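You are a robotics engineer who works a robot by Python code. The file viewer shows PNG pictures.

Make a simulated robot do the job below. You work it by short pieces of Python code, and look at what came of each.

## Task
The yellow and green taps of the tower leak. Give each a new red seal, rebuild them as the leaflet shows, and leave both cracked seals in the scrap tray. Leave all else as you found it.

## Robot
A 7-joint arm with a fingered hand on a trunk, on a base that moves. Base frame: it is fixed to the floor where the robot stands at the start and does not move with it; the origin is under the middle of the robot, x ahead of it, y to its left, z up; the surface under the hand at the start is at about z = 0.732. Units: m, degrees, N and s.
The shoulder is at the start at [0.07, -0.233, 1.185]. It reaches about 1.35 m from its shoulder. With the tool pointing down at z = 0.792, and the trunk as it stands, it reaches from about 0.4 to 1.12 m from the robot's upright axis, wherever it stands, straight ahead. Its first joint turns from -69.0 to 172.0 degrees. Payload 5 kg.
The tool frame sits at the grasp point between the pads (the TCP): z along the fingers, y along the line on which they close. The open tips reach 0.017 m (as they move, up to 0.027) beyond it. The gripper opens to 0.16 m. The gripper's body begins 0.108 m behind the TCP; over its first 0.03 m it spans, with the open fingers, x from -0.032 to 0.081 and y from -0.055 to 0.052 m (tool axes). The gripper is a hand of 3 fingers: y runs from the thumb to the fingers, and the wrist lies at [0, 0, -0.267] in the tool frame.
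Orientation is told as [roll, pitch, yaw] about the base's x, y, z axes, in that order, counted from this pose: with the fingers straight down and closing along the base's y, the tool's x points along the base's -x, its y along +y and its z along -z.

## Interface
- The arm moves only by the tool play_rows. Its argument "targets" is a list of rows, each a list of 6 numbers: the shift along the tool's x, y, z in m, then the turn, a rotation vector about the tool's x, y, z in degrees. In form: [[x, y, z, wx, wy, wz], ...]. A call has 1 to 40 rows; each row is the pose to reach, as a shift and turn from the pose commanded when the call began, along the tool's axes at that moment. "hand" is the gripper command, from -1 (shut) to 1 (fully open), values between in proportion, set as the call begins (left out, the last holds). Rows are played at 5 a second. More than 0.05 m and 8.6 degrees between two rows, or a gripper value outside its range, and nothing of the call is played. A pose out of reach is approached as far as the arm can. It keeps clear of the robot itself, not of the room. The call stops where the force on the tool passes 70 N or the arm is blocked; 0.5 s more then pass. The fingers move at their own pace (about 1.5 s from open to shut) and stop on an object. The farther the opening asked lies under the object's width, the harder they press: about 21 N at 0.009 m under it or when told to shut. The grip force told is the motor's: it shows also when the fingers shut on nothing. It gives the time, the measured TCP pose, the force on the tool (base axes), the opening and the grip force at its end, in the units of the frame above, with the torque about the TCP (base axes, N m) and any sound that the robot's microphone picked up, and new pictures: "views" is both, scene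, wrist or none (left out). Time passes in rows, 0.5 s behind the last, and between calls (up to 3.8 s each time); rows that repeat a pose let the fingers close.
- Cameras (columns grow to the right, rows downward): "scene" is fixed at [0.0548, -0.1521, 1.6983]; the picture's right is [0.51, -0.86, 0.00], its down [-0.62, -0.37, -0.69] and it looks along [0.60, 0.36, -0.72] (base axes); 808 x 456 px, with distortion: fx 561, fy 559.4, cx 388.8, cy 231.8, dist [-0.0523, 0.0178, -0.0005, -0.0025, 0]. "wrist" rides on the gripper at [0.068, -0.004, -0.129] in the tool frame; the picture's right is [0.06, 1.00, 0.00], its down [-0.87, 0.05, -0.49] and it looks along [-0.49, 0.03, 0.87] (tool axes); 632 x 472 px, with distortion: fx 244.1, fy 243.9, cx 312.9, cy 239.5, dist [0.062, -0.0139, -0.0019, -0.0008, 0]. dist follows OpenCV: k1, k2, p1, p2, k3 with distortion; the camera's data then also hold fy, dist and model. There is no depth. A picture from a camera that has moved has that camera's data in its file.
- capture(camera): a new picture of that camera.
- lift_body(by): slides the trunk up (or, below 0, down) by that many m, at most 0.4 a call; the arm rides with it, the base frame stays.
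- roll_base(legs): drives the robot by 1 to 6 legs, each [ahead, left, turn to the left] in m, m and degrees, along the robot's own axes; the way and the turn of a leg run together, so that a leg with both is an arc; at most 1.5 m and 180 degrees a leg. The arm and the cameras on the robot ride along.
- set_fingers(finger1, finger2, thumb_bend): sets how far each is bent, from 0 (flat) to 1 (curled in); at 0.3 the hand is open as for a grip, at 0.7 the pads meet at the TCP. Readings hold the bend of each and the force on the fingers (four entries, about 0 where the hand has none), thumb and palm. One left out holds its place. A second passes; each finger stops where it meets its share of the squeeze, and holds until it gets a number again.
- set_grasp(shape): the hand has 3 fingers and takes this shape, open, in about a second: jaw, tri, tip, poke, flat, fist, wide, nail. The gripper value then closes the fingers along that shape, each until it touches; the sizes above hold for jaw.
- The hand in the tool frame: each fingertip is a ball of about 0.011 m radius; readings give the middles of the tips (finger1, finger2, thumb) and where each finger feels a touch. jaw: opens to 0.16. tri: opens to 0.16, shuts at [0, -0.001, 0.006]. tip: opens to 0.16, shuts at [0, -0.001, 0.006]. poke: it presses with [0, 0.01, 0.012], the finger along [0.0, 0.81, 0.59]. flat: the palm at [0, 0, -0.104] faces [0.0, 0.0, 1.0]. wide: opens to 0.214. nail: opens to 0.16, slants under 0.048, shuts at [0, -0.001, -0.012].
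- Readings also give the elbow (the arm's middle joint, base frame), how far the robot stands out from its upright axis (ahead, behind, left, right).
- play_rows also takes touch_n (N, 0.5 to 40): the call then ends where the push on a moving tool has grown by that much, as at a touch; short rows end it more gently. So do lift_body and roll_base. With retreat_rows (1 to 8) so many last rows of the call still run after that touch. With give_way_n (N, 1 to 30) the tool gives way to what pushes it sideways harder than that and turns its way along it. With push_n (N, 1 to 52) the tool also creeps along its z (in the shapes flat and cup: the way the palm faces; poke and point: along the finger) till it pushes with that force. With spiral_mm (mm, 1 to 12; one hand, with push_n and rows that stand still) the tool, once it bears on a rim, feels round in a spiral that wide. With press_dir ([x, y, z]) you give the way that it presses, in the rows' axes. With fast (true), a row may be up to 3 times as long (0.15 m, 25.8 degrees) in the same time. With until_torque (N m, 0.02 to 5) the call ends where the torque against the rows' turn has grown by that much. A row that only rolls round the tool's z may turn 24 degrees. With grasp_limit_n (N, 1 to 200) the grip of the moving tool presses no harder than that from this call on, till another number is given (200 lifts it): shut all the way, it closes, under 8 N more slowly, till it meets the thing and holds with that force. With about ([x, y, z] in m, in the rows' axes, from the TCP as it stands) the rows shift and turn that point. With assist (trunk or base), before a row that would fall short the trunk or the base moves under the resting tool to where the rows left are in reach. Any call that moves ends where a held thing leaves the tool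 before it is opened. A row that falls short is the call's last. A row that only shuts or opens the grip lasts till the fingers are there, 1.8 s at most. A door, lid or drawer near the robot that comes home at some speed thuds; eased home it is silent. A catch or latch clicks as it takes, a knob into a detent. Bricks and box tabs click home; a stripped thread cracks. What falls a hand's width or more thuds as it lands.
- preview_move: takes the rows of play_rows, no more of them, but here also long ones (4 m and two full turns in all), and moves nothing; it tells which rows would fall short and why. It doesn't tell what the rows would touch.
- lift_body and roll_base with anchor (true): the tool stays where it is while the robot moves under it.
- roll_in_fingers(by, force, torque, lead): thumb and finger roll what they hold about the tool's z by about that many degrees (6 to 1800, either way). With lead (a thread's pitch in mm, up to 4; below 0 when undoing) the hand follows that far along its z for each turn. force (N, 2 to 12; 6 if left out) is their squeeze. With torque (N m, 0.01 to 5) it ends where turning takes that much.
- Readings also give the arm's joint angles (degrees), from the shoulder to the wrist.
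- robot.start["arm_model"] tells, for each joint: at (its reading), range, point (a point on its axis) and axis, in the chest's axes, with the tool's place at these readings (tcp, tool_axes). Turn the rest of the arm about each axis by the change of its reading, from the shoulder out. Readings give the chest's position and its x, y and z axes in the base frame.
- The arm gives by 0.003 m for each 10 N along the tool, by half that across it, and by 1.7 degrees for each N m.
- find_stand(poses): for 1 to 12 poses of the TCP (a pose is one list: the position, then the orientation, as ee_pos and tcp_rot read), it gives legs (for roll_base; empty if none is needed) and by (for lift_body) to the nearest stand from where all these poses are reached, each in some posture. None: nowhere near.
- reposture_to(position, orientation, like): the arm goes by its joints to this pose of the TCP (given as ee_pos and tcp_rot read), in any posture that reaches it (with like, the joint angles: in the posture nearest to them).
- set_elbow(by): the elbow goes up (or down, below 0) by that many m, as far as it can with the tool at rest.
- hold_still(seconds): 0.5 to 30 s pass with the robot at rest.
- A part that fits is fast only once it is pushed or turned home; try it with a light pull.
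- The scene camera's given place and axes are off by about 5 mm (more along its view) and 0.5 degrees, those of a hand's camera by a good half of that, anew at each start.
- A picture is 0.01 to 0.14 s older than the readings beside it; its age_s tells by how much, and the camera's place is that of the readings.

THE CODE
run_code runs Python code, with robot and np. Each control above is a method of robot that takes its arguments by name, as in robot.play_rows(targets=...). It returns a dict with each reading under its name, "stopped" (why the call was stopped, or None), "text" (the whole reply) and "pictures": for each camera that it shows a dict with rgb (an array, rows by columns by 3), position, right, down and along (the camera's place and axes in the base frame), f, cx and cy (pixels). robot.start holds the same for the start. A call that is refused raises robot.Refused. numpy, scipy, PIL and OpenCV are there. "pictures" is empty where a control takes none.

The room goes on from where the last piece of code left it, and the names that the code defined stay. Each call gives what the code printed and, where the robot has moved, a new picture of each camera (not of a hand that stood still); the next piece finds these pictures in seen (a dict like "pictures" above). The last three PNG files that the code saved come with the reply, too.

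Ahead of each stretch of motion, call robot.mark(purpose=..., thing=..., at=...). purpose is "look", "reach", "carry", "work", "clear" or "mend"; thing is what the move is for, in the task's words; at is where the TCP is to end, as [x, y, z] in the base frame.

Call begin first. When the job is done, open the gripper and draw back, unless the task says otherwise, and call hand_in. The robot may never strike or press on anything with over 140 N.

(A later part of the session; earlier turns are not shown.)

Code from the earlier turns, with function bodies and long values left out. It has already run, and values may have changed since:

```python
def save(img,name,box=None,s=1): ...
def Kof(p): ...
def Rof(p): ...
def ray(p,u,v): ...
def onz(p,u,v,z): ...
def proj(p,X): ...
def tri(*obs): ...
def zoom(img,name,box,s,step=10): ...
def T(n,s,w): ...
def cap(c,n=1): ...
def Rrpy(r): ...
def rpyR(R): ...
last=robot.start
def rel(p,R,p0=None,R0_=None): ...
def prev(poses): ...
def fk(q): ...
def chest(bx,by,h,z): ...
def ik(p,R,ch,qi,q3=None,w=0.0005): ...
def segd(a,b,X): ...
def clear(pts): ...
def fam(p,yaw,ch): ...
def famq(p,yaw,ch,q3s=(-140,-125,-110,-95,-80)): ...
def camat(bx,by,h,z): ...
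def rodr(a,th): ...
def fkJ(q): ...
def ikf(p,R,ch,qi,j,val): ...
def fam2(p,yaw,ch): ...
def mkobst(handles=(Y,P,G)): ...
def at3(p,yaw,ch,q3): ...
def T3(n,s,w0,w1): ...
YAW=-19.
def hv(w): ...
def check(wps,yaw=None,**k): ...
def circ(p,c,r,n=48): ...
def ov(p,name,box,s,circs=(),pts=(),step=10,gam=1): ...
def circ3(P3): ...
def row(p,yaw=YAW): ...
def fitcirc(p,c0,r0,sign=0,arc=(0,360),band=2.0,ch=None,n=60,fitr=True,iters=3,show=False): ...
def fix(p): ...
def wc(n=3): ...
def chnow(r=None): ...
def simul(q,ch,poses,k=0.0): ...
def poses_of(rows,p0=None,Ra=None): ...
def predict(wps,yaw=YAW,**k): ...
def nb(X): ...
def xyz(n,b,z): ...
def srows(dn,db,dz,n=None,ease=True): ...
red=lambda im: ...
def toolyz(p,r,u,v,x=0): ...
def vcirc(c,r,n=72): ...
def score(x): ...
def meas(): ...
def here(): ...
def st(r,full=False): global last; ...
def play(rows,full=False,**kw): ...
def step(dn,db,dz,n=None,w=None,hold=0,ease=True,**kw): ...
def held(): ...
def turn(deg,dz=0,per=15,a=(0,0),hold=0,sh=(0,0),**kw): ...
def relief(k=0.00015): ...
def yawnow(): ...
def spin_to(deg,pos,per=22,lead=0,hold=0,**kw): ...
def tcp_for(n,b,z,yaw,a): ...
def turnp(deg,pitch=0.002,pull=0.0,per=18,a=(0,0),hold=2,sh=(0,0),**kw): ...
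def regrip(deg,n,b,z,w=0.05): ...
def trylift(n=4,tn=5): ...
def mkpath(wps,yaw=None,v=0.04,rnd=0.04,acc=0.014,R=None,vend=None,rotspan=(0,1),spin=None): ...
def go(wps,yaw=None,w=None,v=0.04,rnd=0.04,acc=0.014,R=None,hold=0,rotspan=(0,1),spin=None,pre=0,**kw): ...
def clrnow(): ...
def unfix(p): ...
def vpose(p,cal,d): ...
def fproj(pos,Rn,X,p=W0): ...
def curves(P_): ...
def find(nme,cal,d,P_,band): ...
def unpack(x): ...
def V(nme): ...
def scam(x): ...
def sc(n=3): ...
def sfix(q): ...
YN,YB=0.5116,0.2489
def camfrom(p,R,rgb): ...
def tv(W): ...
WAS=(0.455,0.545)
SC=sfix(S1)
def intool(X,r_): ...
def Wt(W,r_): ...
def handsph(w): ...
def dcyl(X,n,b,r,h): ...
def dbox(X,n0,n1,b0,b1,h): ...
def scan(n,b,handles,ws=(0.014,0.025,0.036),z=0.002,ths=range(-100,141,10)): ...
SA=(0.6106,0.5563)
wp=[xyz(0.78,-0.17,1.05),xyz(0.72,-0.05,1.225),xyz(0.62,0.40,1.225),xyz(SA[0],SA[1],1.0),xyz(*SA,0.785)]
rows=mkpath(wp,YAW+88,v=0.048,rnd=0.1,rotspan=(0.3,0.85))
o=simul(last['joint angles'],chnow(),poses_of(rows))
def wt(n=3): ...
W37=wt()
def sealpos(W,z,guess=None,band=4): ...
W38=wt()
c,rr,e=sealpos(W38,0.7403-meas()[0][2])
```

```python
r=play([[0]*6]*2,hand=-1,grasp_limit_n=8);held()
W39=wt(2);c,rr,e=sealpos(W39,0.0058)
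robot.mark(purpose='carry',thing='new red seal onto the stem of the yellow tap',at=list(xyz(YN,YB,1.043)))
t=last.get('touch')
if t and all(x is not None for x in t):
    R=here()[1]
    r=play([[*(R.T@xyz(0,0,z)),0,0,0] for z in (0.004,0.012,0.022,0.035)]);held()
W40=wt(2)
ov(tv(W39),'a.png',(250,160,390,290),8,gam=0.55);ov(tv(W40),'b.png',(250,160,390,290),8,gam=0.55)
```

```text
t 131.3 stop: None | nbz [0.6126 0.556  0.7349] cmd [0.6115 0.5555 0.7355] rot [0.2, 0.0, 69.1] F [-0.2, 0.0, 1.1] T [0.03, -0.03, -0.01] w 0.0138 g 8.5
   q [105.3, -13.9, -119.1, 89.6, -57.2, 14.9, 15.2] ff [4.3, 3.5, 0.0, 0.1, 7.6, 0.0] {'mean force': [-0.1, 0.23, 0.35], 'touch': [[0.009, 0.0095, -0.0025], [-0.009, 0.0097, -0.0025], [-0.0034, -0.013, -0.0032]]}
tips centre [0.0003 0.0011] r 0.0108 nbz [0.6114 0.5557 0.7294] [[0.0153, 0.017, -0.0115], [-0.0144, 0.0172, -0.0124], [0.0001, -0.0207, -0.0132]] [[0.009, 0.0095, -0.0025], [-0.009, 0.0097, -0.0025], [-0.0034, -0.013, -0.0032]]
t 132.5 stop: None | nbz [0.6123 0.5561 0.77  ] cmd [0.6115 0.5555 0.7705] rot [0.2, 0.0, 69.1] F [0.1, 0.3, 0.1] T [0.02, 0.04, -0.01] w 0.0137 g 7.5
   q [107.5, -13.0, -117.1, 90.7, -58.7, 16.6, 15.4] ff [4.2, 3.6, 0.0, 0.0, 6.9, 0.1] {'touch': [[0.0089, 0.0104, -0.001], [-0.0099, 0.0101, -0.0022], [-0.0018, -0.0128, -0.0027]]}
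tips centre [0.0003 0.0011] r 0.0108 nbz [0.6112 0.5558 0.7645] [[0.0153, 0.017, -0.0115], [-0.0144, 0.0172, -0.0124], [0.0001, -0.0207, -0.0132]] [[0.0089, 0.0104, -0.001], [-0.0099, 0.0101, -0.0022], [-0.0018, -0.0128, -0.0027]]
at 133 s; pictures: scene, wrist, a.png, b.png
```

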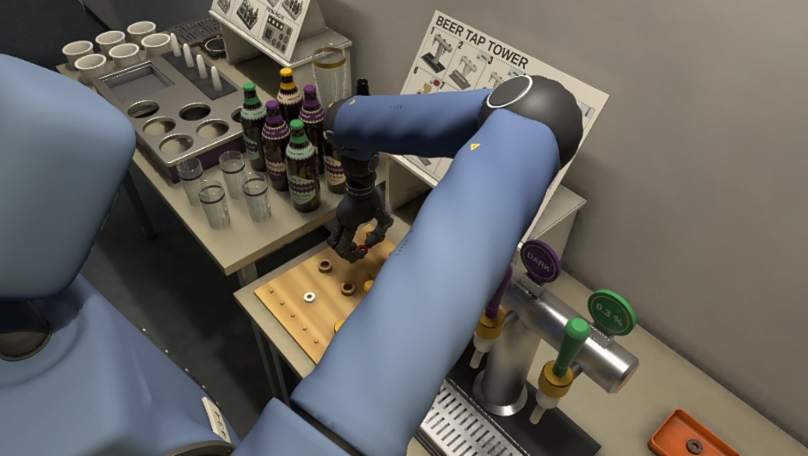

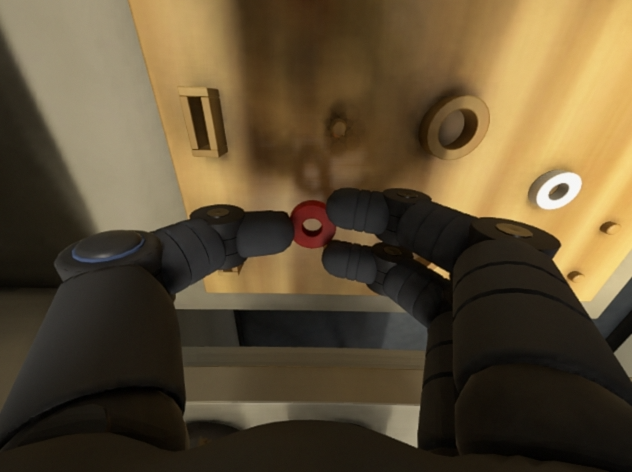

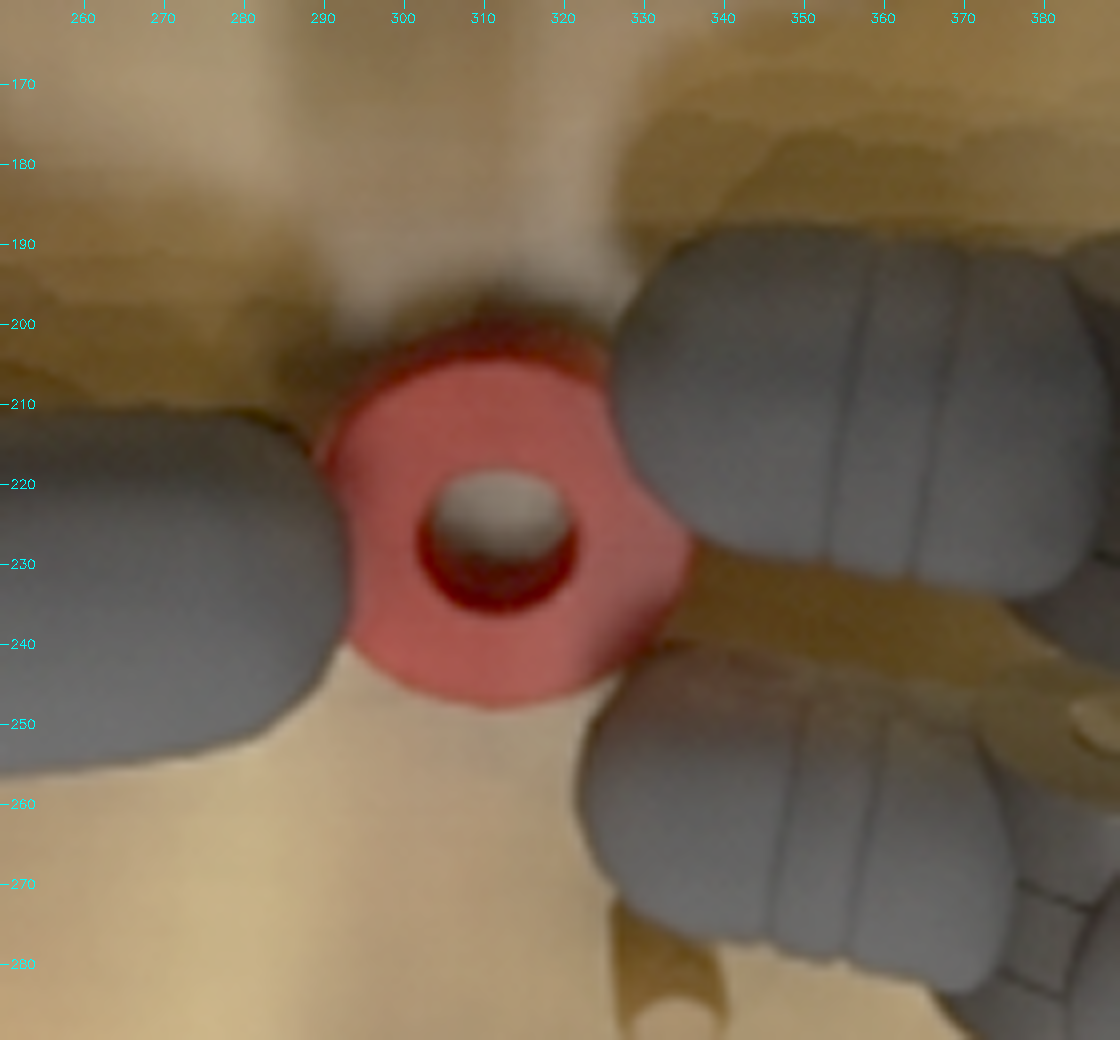

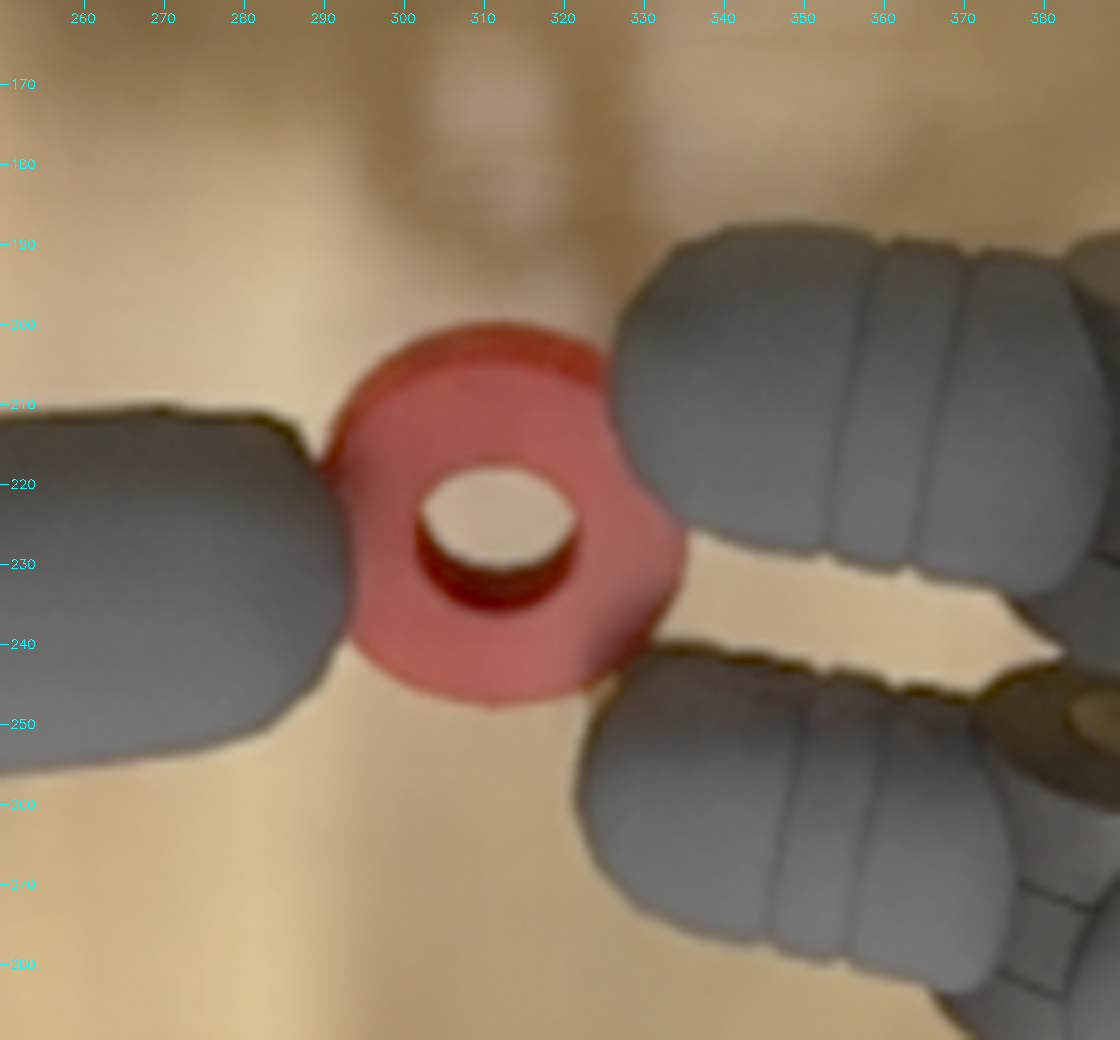

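```python
wp=[xyz(0.60,0.55,0.98),xyz(0.53,0.42,1.145),xyz(0.5108,0.2485,1.145),xyz(0.5108,0.2485,1.0985)]
r=go(wp,YAW,v=0.045,rnd=0.08,rotspan=(0.08,0.7),hold=2);held()
W41=wt(3);S41=sc(3);T41=tv(W41);zt=meas()[0][2]
c,rr,e=fitcirc(T41,[0,0,0.0058],0.0056,ch=red,sign=1,arc=(-90,90),band=2);print('bore',nb(c),rr,e)
ov(T41,'a.png',(275,155,350,255),12,[(c,rr),(np.array([c[0],c[1],1.088-zt]),0.005),(np.array([c[0],c[1],1.04-zt]),0.005),(np.array([c[0],c[1],1.04-zt]),0.0095),(np.array([c[0],c[1],1.04-zt]),0.016)],gam=0.6)
ov(S41,'b.png',(405,225,465,295),14,gam=0.6)
```

```text
t 138.0 stop: None | nbz [0.512  0.2506 1.0985] cmd [0.5108 0.2485 1.0985] rot [-0.2, 0.1, -18.7] F [-0.3, 0.6, -0.6] T [0.0, 0.0, -0.04] w 0.0136 g 8.2
   q [133.7, 23.1, -103.2, 125.5, -69.8, 35.1, 103.0] ff [4.2, 4.1, 0.1, 0.1, 6.9, 0.1] {'mean force': [0.14, 0.1, -0.21], 'touch': [[0.0095, 0.0095, -0.0023], [-0.0088, 0.0094, -0.0016], [-0.0034, -0.0131, -0.0024]]}
tips centre [0.0003 0.0011] r 0.0108 nbz [0.5117 0.2517 1.093 ] [[0.0153, 0.017, -0.0115], [-0.0144, 0.0172, -0.0124], [0.0001, -0.0207, -0.0132]] [[0.0095, 0.0095, -0.0023], [-0.0088, 0.0094, -0.0016], [-0.0034, -0.0131, -0.0024]]
bore [0.0005 0.0003 0.0058] 0.00563961608220303 0.13488913910754963
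at 138 s; pictures: scene, wrist, a.png, b.png
```

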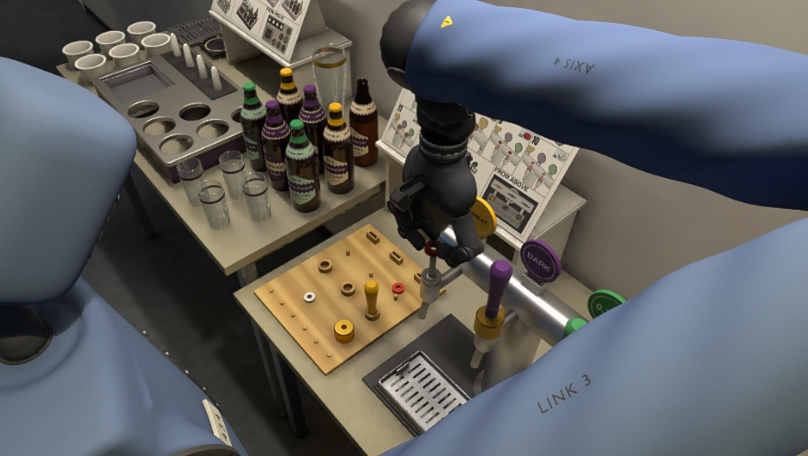

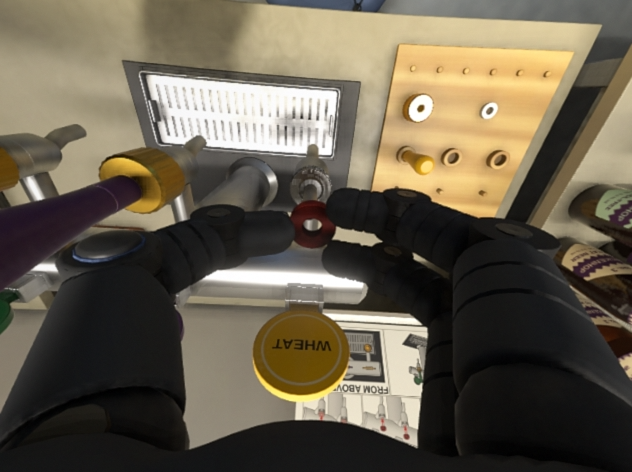

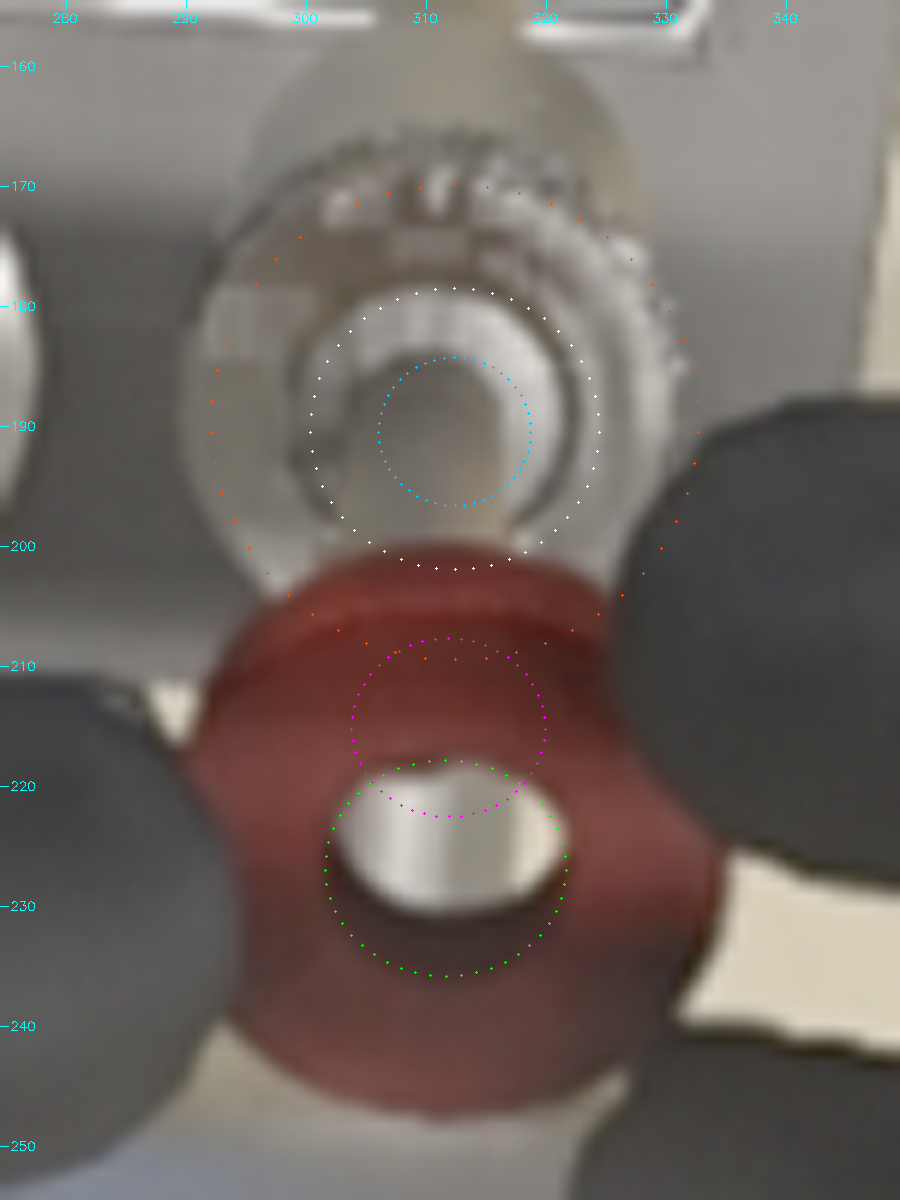

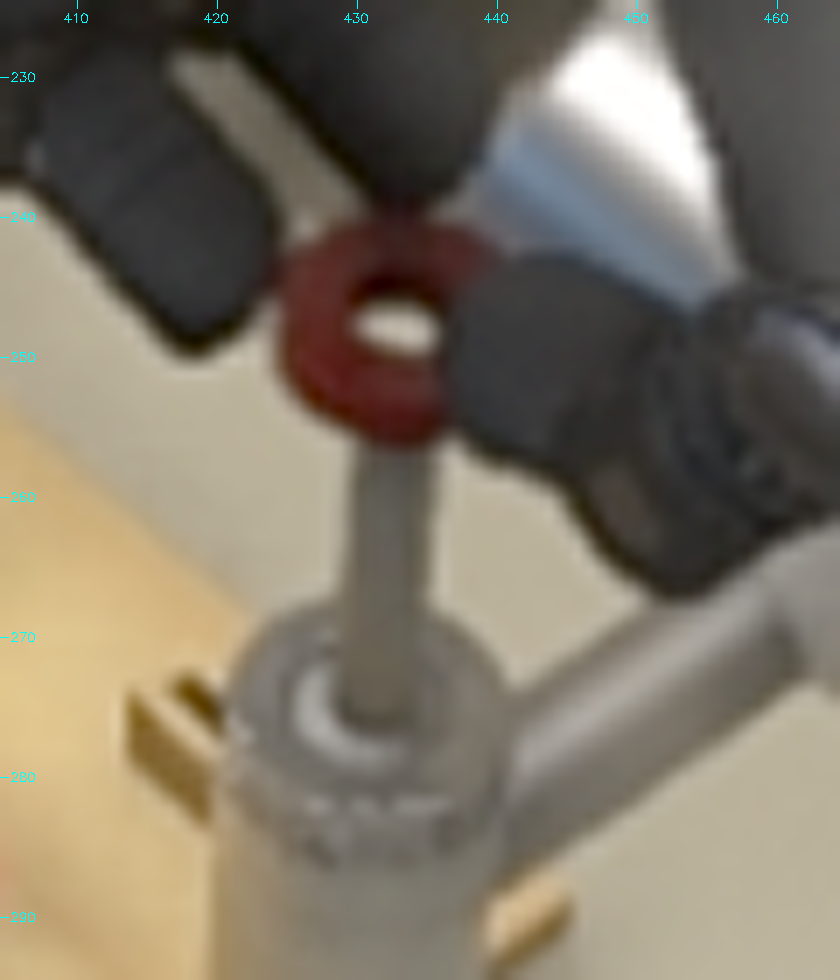

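```python
r=step(-0.0002,-0.0008,-0.0045,n=2,hold=1)
def ringview(top=0.0058,name='a.png',zn=1.04):
    W=wt(3);T=tv(W);zt=meas()[0][2]
    c=BORE
    ov(T,name,(275,155,350,255),12,[(c,0.0056),(np.array([c[0],c[1],1.088-zt]),0.005),(np.array([c[0],c[1],zn-zt]),0.005),(np.array([c[0],c[1],zn-zt]),0.0095),(np.array([c[0],c[1],zn-zt]),0.016)],gam=0.6)
    return T,zt
BORE=c.copy()
T42,zt=ringview()
c2,rr,e=fitcirc(T42,[0,0,1.04-zt],0.0092,arc=(60,300),band=2.5);print('stem collar',nb(c2),rr,e,'err',nb(c2-BORE))
```

```text
t 138.7 stop: None | nbz [0.5127 0.2505 1.0926] cmd [0.5106 0.2477 1.094 ] rot [-0.2, 0.1, -18.7] F [0.2, 0.1, 0.1] T [0.06, -0.01, -0.01] w 0.0136 g 8.0
   q [133.4, 23.2, -103.3, 125.9, -69.7, 34.6, 103.2] ff [4.2, 4.2, 0.0, 0.0, 6.9, 0.1] {'touch': [[0.0092, 0.0097, -0.0019], [-0.0083, 0.0099, -0.0022], [-0.0029, -0.013, -0.0021]]}
stem collar [ 0.0005 -0.0007 -0.0526] 0.008944429842040653 0.24783225156083766 err [-0.0001 -0.001  -0.0584]
at 139 s; pictures: scene, wrist, a.png
```

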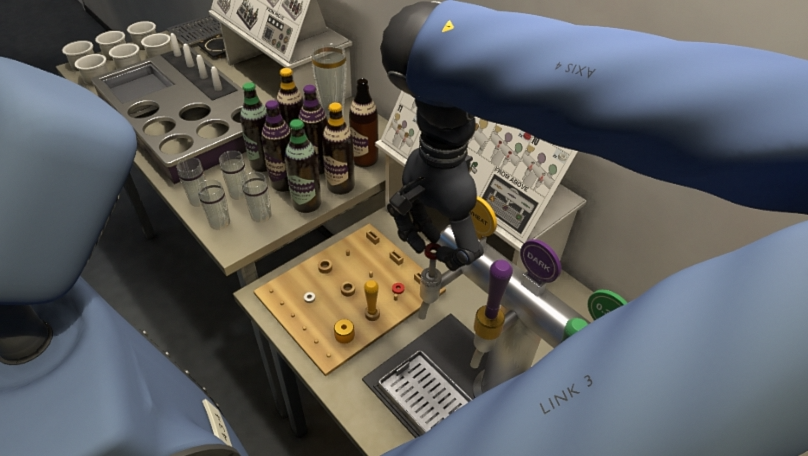

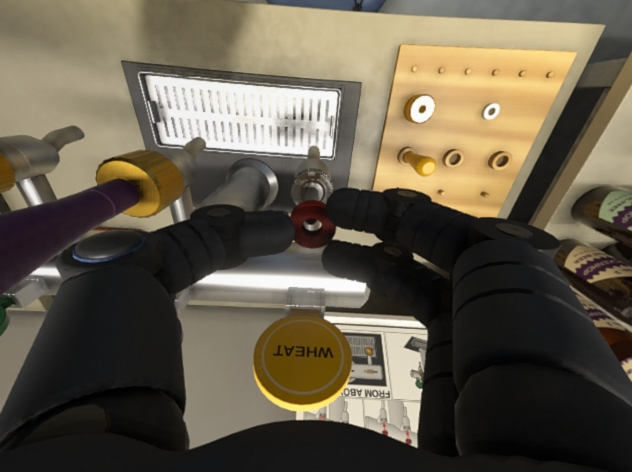

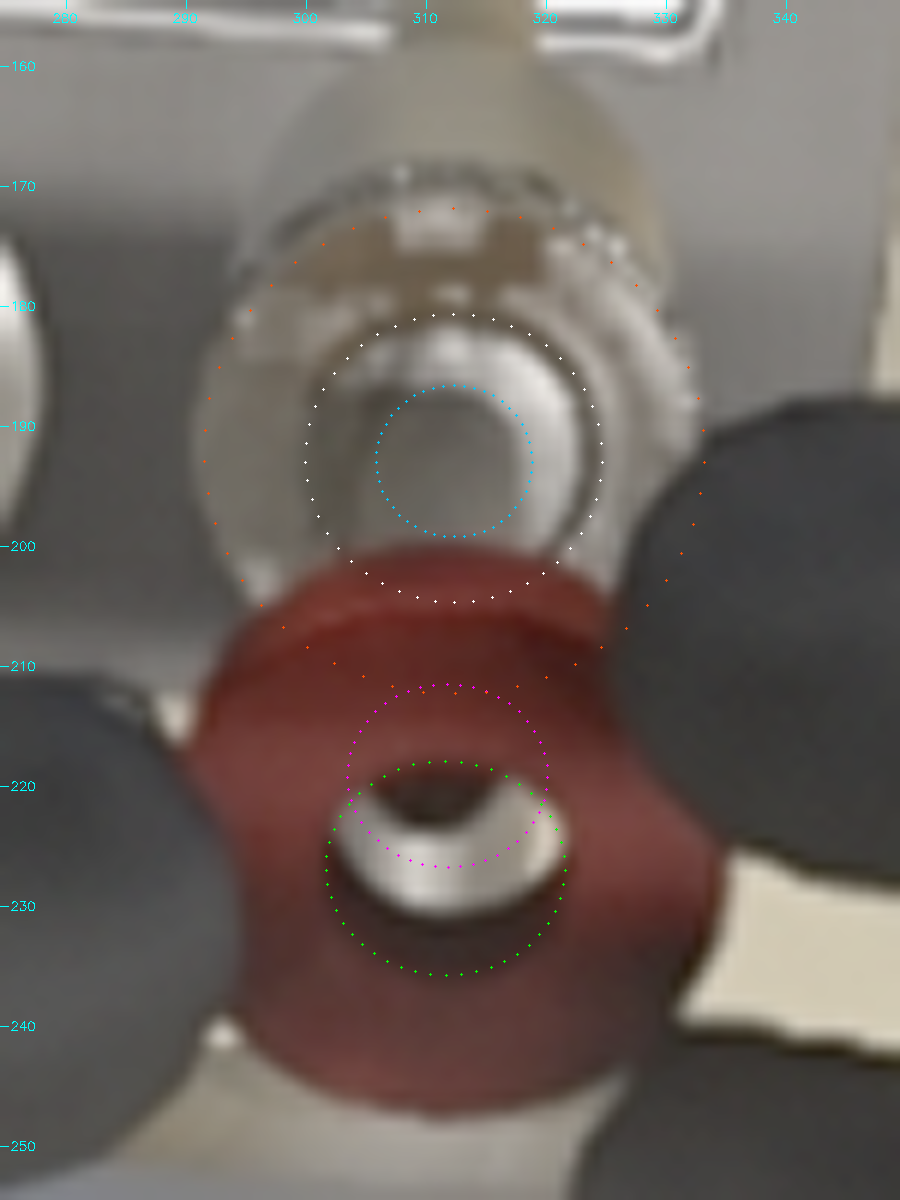

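```python
def thread_down(dn,db,zs,tn=2,**kw):
    R=here()[1];return play([[*(R.T@xyz(dn,db,-z)),0,0,0] for z in zs],touch_n=tn,**kw)
r=thread_down(-0.0004,-0.0008,[0.0005,0.003,0.006,0.009,0.013,0.018,0.023,0.028,0.033,0.038,0.043,0.047,0.050,0.053,0.055]);held()
W43=wt(2);S43=sc(3)
ov(tv(W43),'a.png',(250,160,390,290),8,gam=0.55);ov(S43,'b.png',(405,235,465,305),14,gam=0.6)
```

```text
t 141.6 stop: stopped in row 12: the force on the tool changed by as much as was asked; the commanded pose now lies on the row's line, as far along as the tool got | nbz [0.5123 0.2472 1.0543] cmd [0.5102 0.2469 1.0542] rot [-0.3, 0.1, -18.7] F [0.2, 1.2, -1.2] T [0.0, 0.0, 0.01] w 0.0135 g 8.0
   q [130.5, 23.0, -104.6, 127.6, -68.4, 30.4, 104.6] ff [4.4, 4.2, 0.1, 0.0, 7.0, 0.0] {'touch': [[0.0083, 0.0102, -0.0015], [-0.0092, 0.0098, -0.0021], [-0.0025, -0.0136, -0.0018]]}
tips centre [0.0003 0.0011] r 0.0108 nbz [0.512  0.2483 1.0488] [[0.0153, 0.017, -0.0115], [-0.0144, 0.0172, -0.0124], [0.0001, -0.0207, -0.0132]] [[0.0083, 0.0102, -0.0015], [-0.0092, 0.0098, -0.0021], [-0.0025, -0.0136, -0.0018]]
at 142 s; pictures: scene, wrist, a.png, b.png
```

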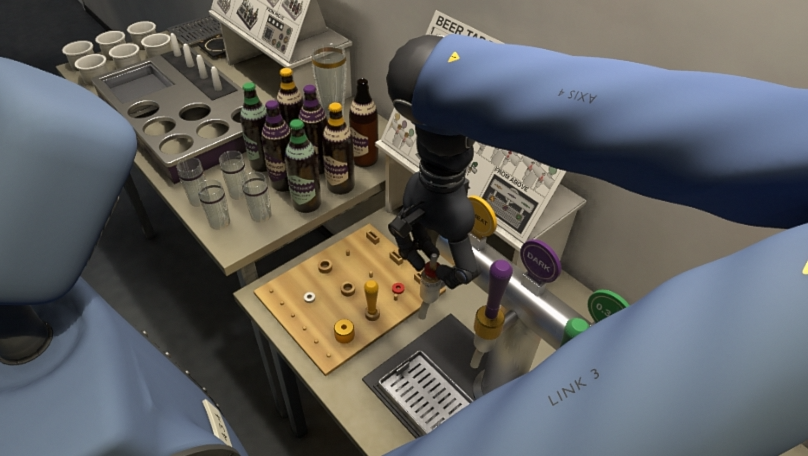

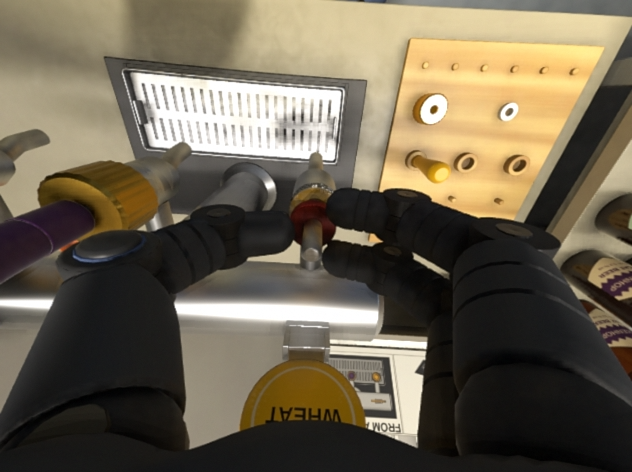

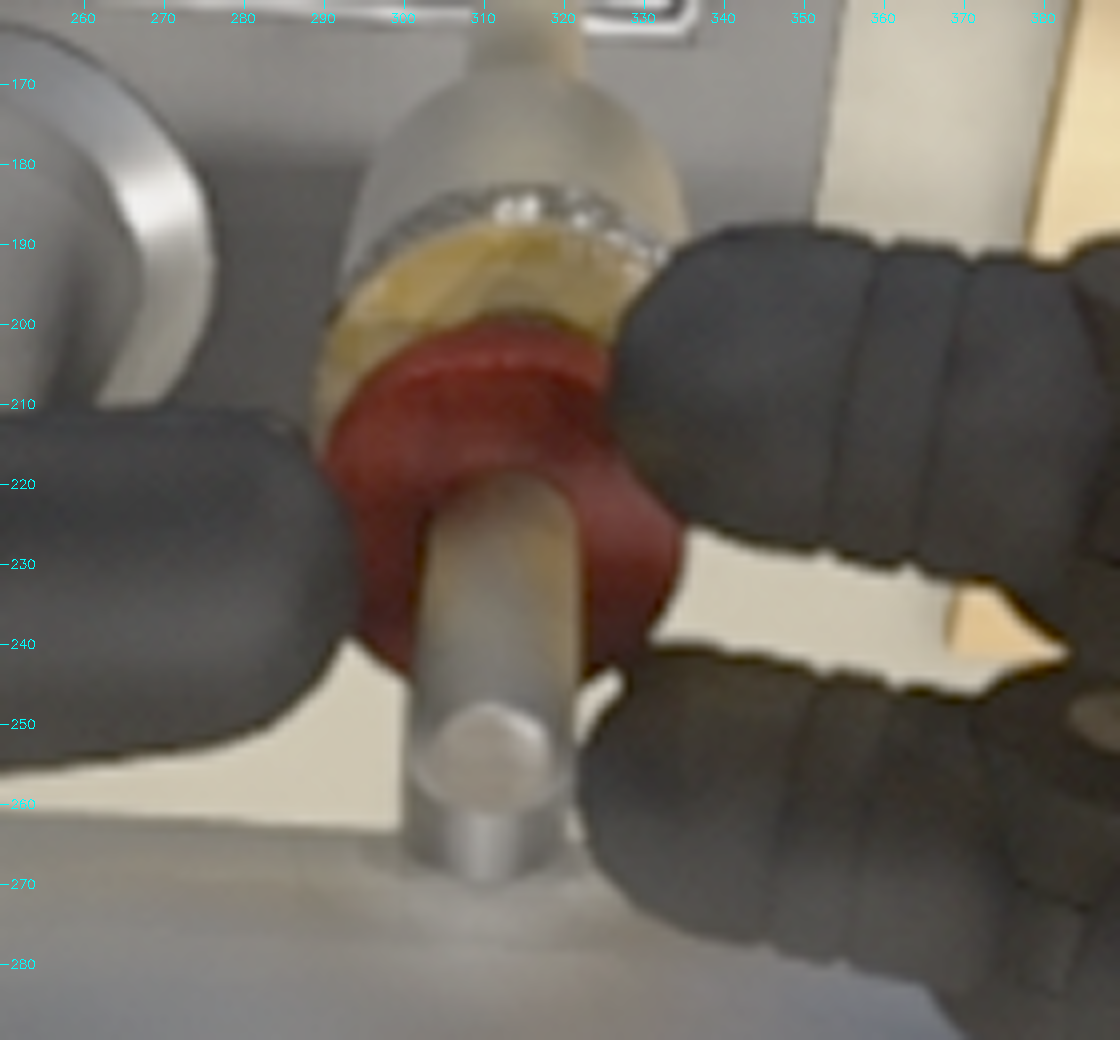

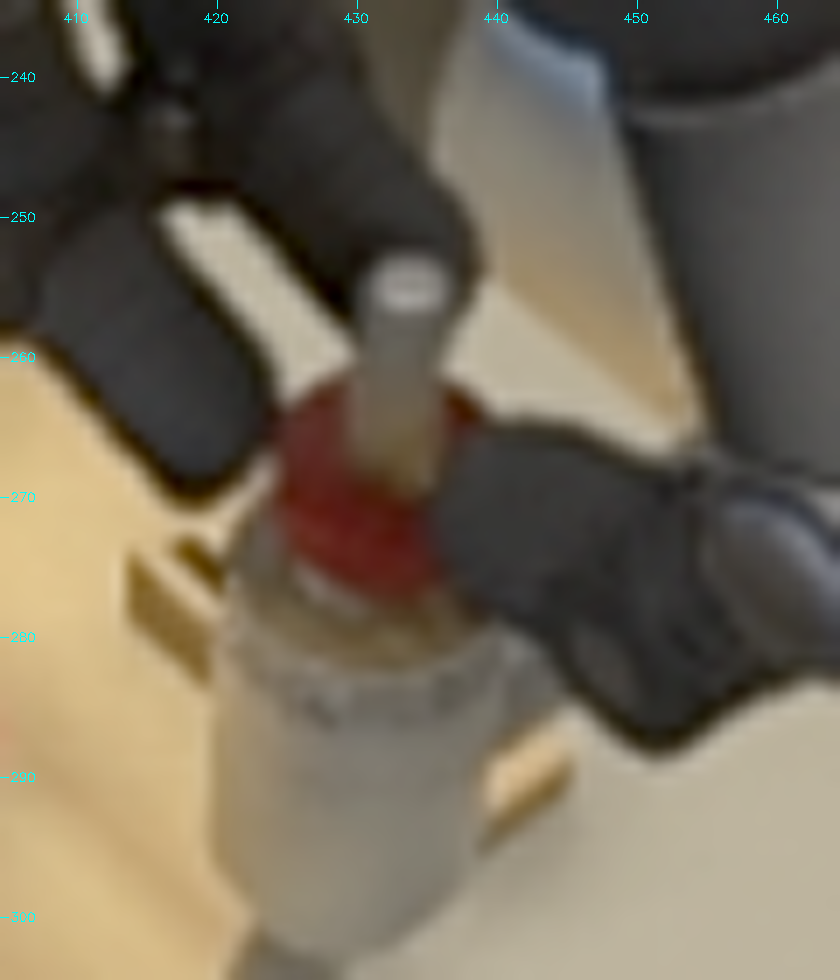

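```python
r=thread_down(-0.0006,0.0015,[0.0005,0.003,0.006,0.009,0.011,0.013,0.015],tn=3);held()
W44=wt(2);S44=sc(3)
ov(tv(W44),'a.png',(250,160,390,290),8,gam=0.55);ov(S44,'b.png',(405,235,465,305),14,gam=0.6)
```

```text
t 143.5 stop: stopped in row 7: the force on the tool changed by as much as was asked; the commanded pose now lies on the row's line, as far along as the tool got | nbz [0.5109 0.2482 1.0432] cmd [0.5096 0.2484 1.0432] rot [-0.2, 0.0, -18.6] F [0.1, -0.9, 1.1] T [0.01, 0.02, 0.0] w 0.0138 g 8.3
   q [129.6, 22.7, -104.7, 128.0, -68.3, 29.3, 105.3] ff [4.7, 4.1, 0.0, 0.1, 7.2, 0.1] {'touch': [[0.009, 0.0104, -0.003], [-0.0091, 0.0099, -0.0021], [-0.0031, -0.013, -0.0022]]}
tips centre [0.0003 0.002 ] r 0.0101 nbz [0.5106 0.2502 1.0377] [[0.0153, 0.017, -0.0115], [-0.0144, 0.0172, -0.0124], [0.0006, -0.0191, -0.013]] [[0.009, 0.0104, -0.003], [-0.0091, 0.0099, -0.0021], [-0.0031, -0.013, -0.0022]]
at 143 s; pictures: scene, wrist, a.png, b.png
```

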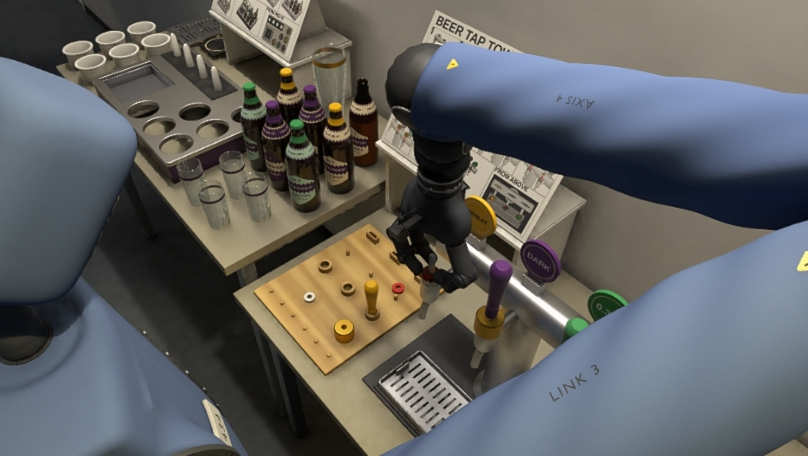

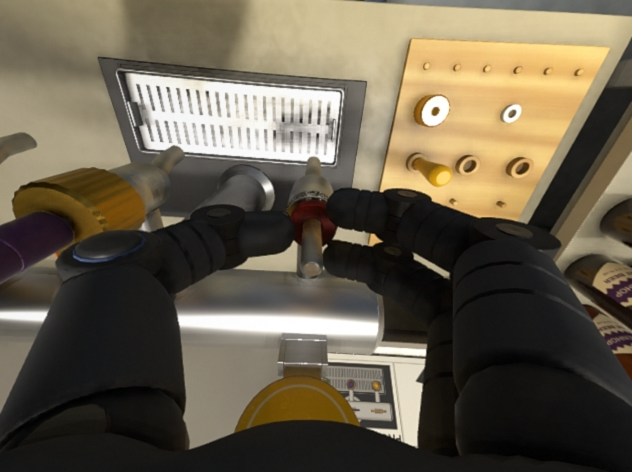

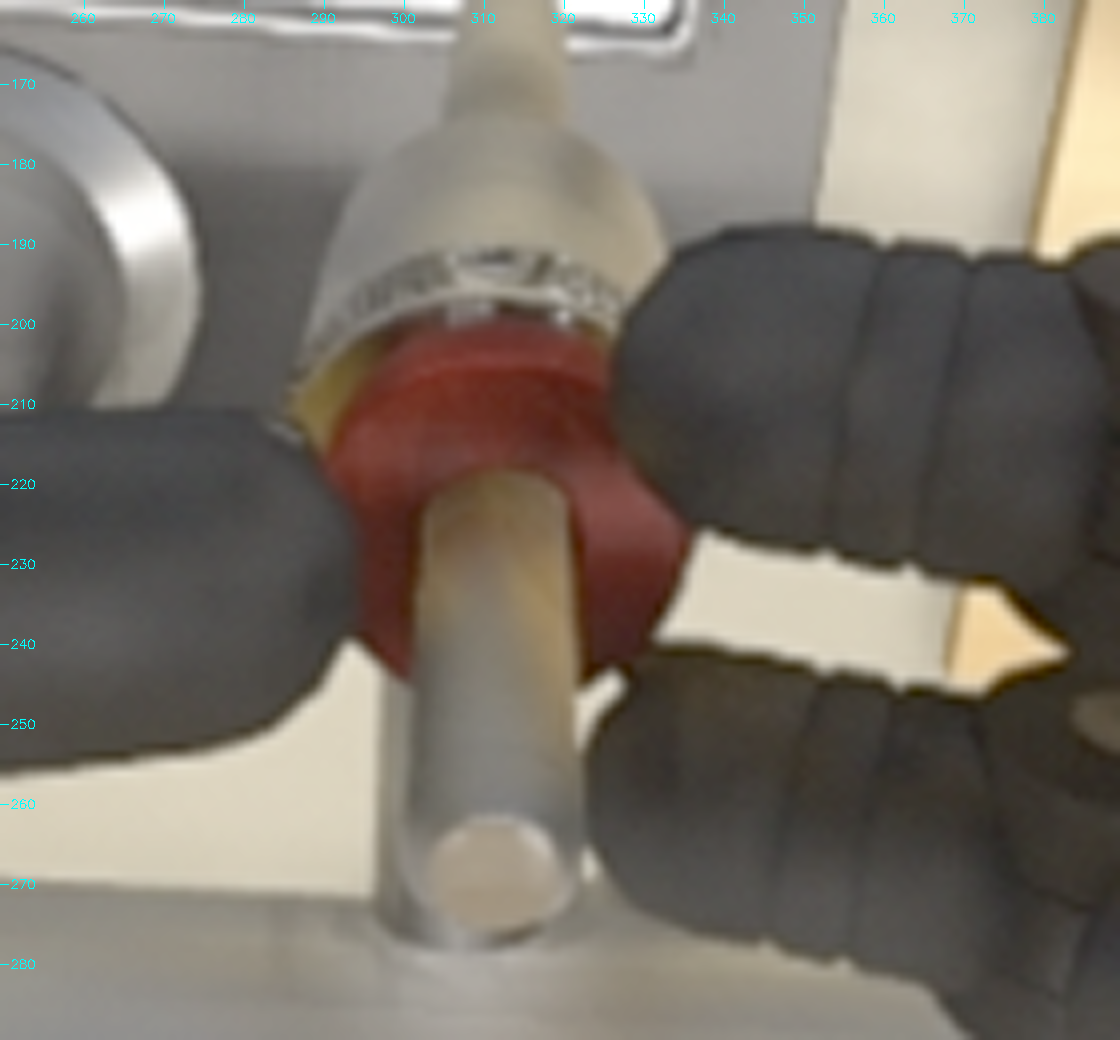

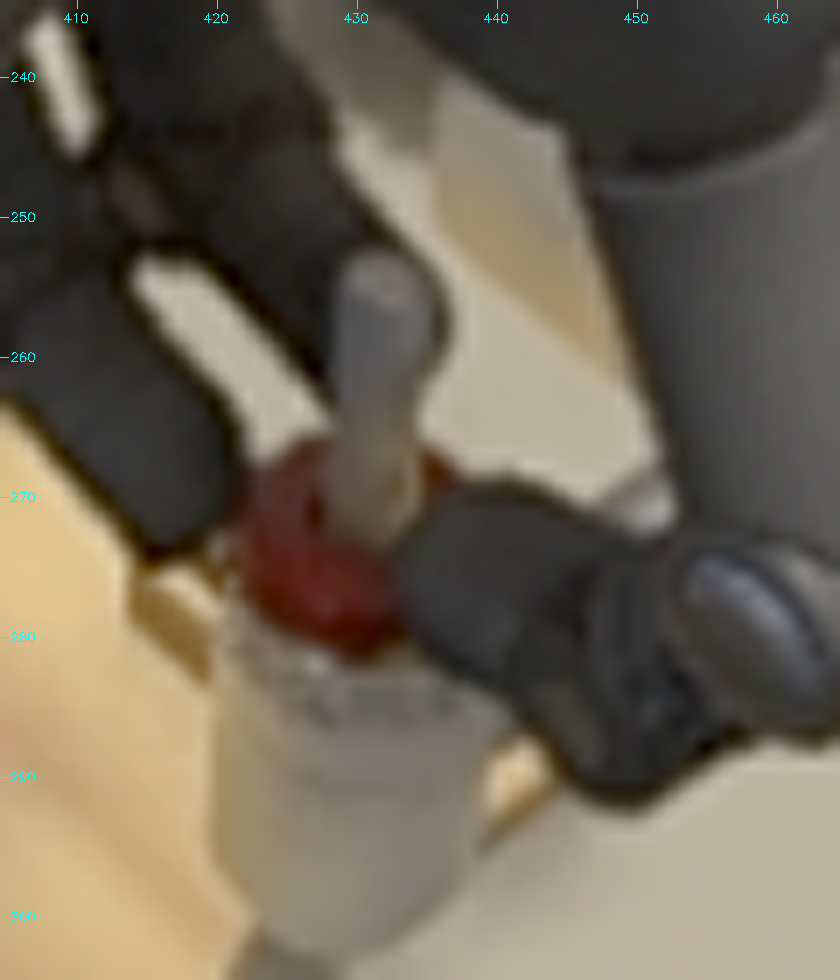

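```python
robot.mark(purpose='clear',thing='new red seal on the yellow tap',at=list(xyz(0.51,0.249,1.12)))
r=play([[0]*6]*2,hand=hv(0.038))
W45=wt(2);S45=sc(3)
robot.mark(purpose='reach',thing='white washer of the yellow tap',at=list(xyz(*WAS,0.7355)))
wp=[xyz(0.5096,0.2484,1.135),xyz(0.46,0.50,1.07),xyz(*WAS,0.90),xyz(*WAS,0.7625)]
r=go(wp,YAW,v=0.045,rnd=0.05,hold=1)
W46=wt(2);T46=tv(W46);zt=meas()[0][2]
c,rr,e=fitcirc(T46,[0,0,0.7428-zt],0.012,band=3.5);print('washer',nb(c),rr,e,nb(meas()[0]+c*[1,1,0]))
ov(tv(W45),'a.png',(250,160,390,290),8,gam=0.55);ov(S45,'b.png',(405,235,465,305),14,gam=0.6);ov(T46,'c.png',(250,150,390,280),6,[(c,rr)])
```

```text
t 145.0 stop: None | nbz [0.511 0.248 1.043] cmd [0.5096 0.2484 1.0432] rot [-0.2, 0.0, -18.6] F [-0.4, -0.7, 0.1] T [0.01, 0.01, -0.02] w 0.0347 g 0.0
   q [129.6, 22.7, -104.7, 128.1, -68.3, 29.3, 105.3] ff [0.0, 0.1, 0.0, 0.0, 0.1, 0.0] {'mean force': [-0.04, -0.07, 0.18]}
t 149.4 stop: None | nbz [0.4552 0.5452 0.7616] cmd [0.455  0.545  0.7625] rot [-0.2, 0.1, -18.8] F [-1.3, 0.6, -0.8] T [-0.01, 0.03, -0.03] w 0.0347 g 0.1
   q [109.1, -15.2, -113.7, 107.9, -57.5, 9.2, 120.9] ff [0.0, 0.1, 0.0, 0.0, 0.1, 0.0] 
washer [ 0.0003 -0.0003 -0.0188] 0.012000296018084573 0.07937070416780947 [0.4556 0.5449 0.7616]
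at 149 s; pictures: scene, wrist, a.png, b.png, c.png
```

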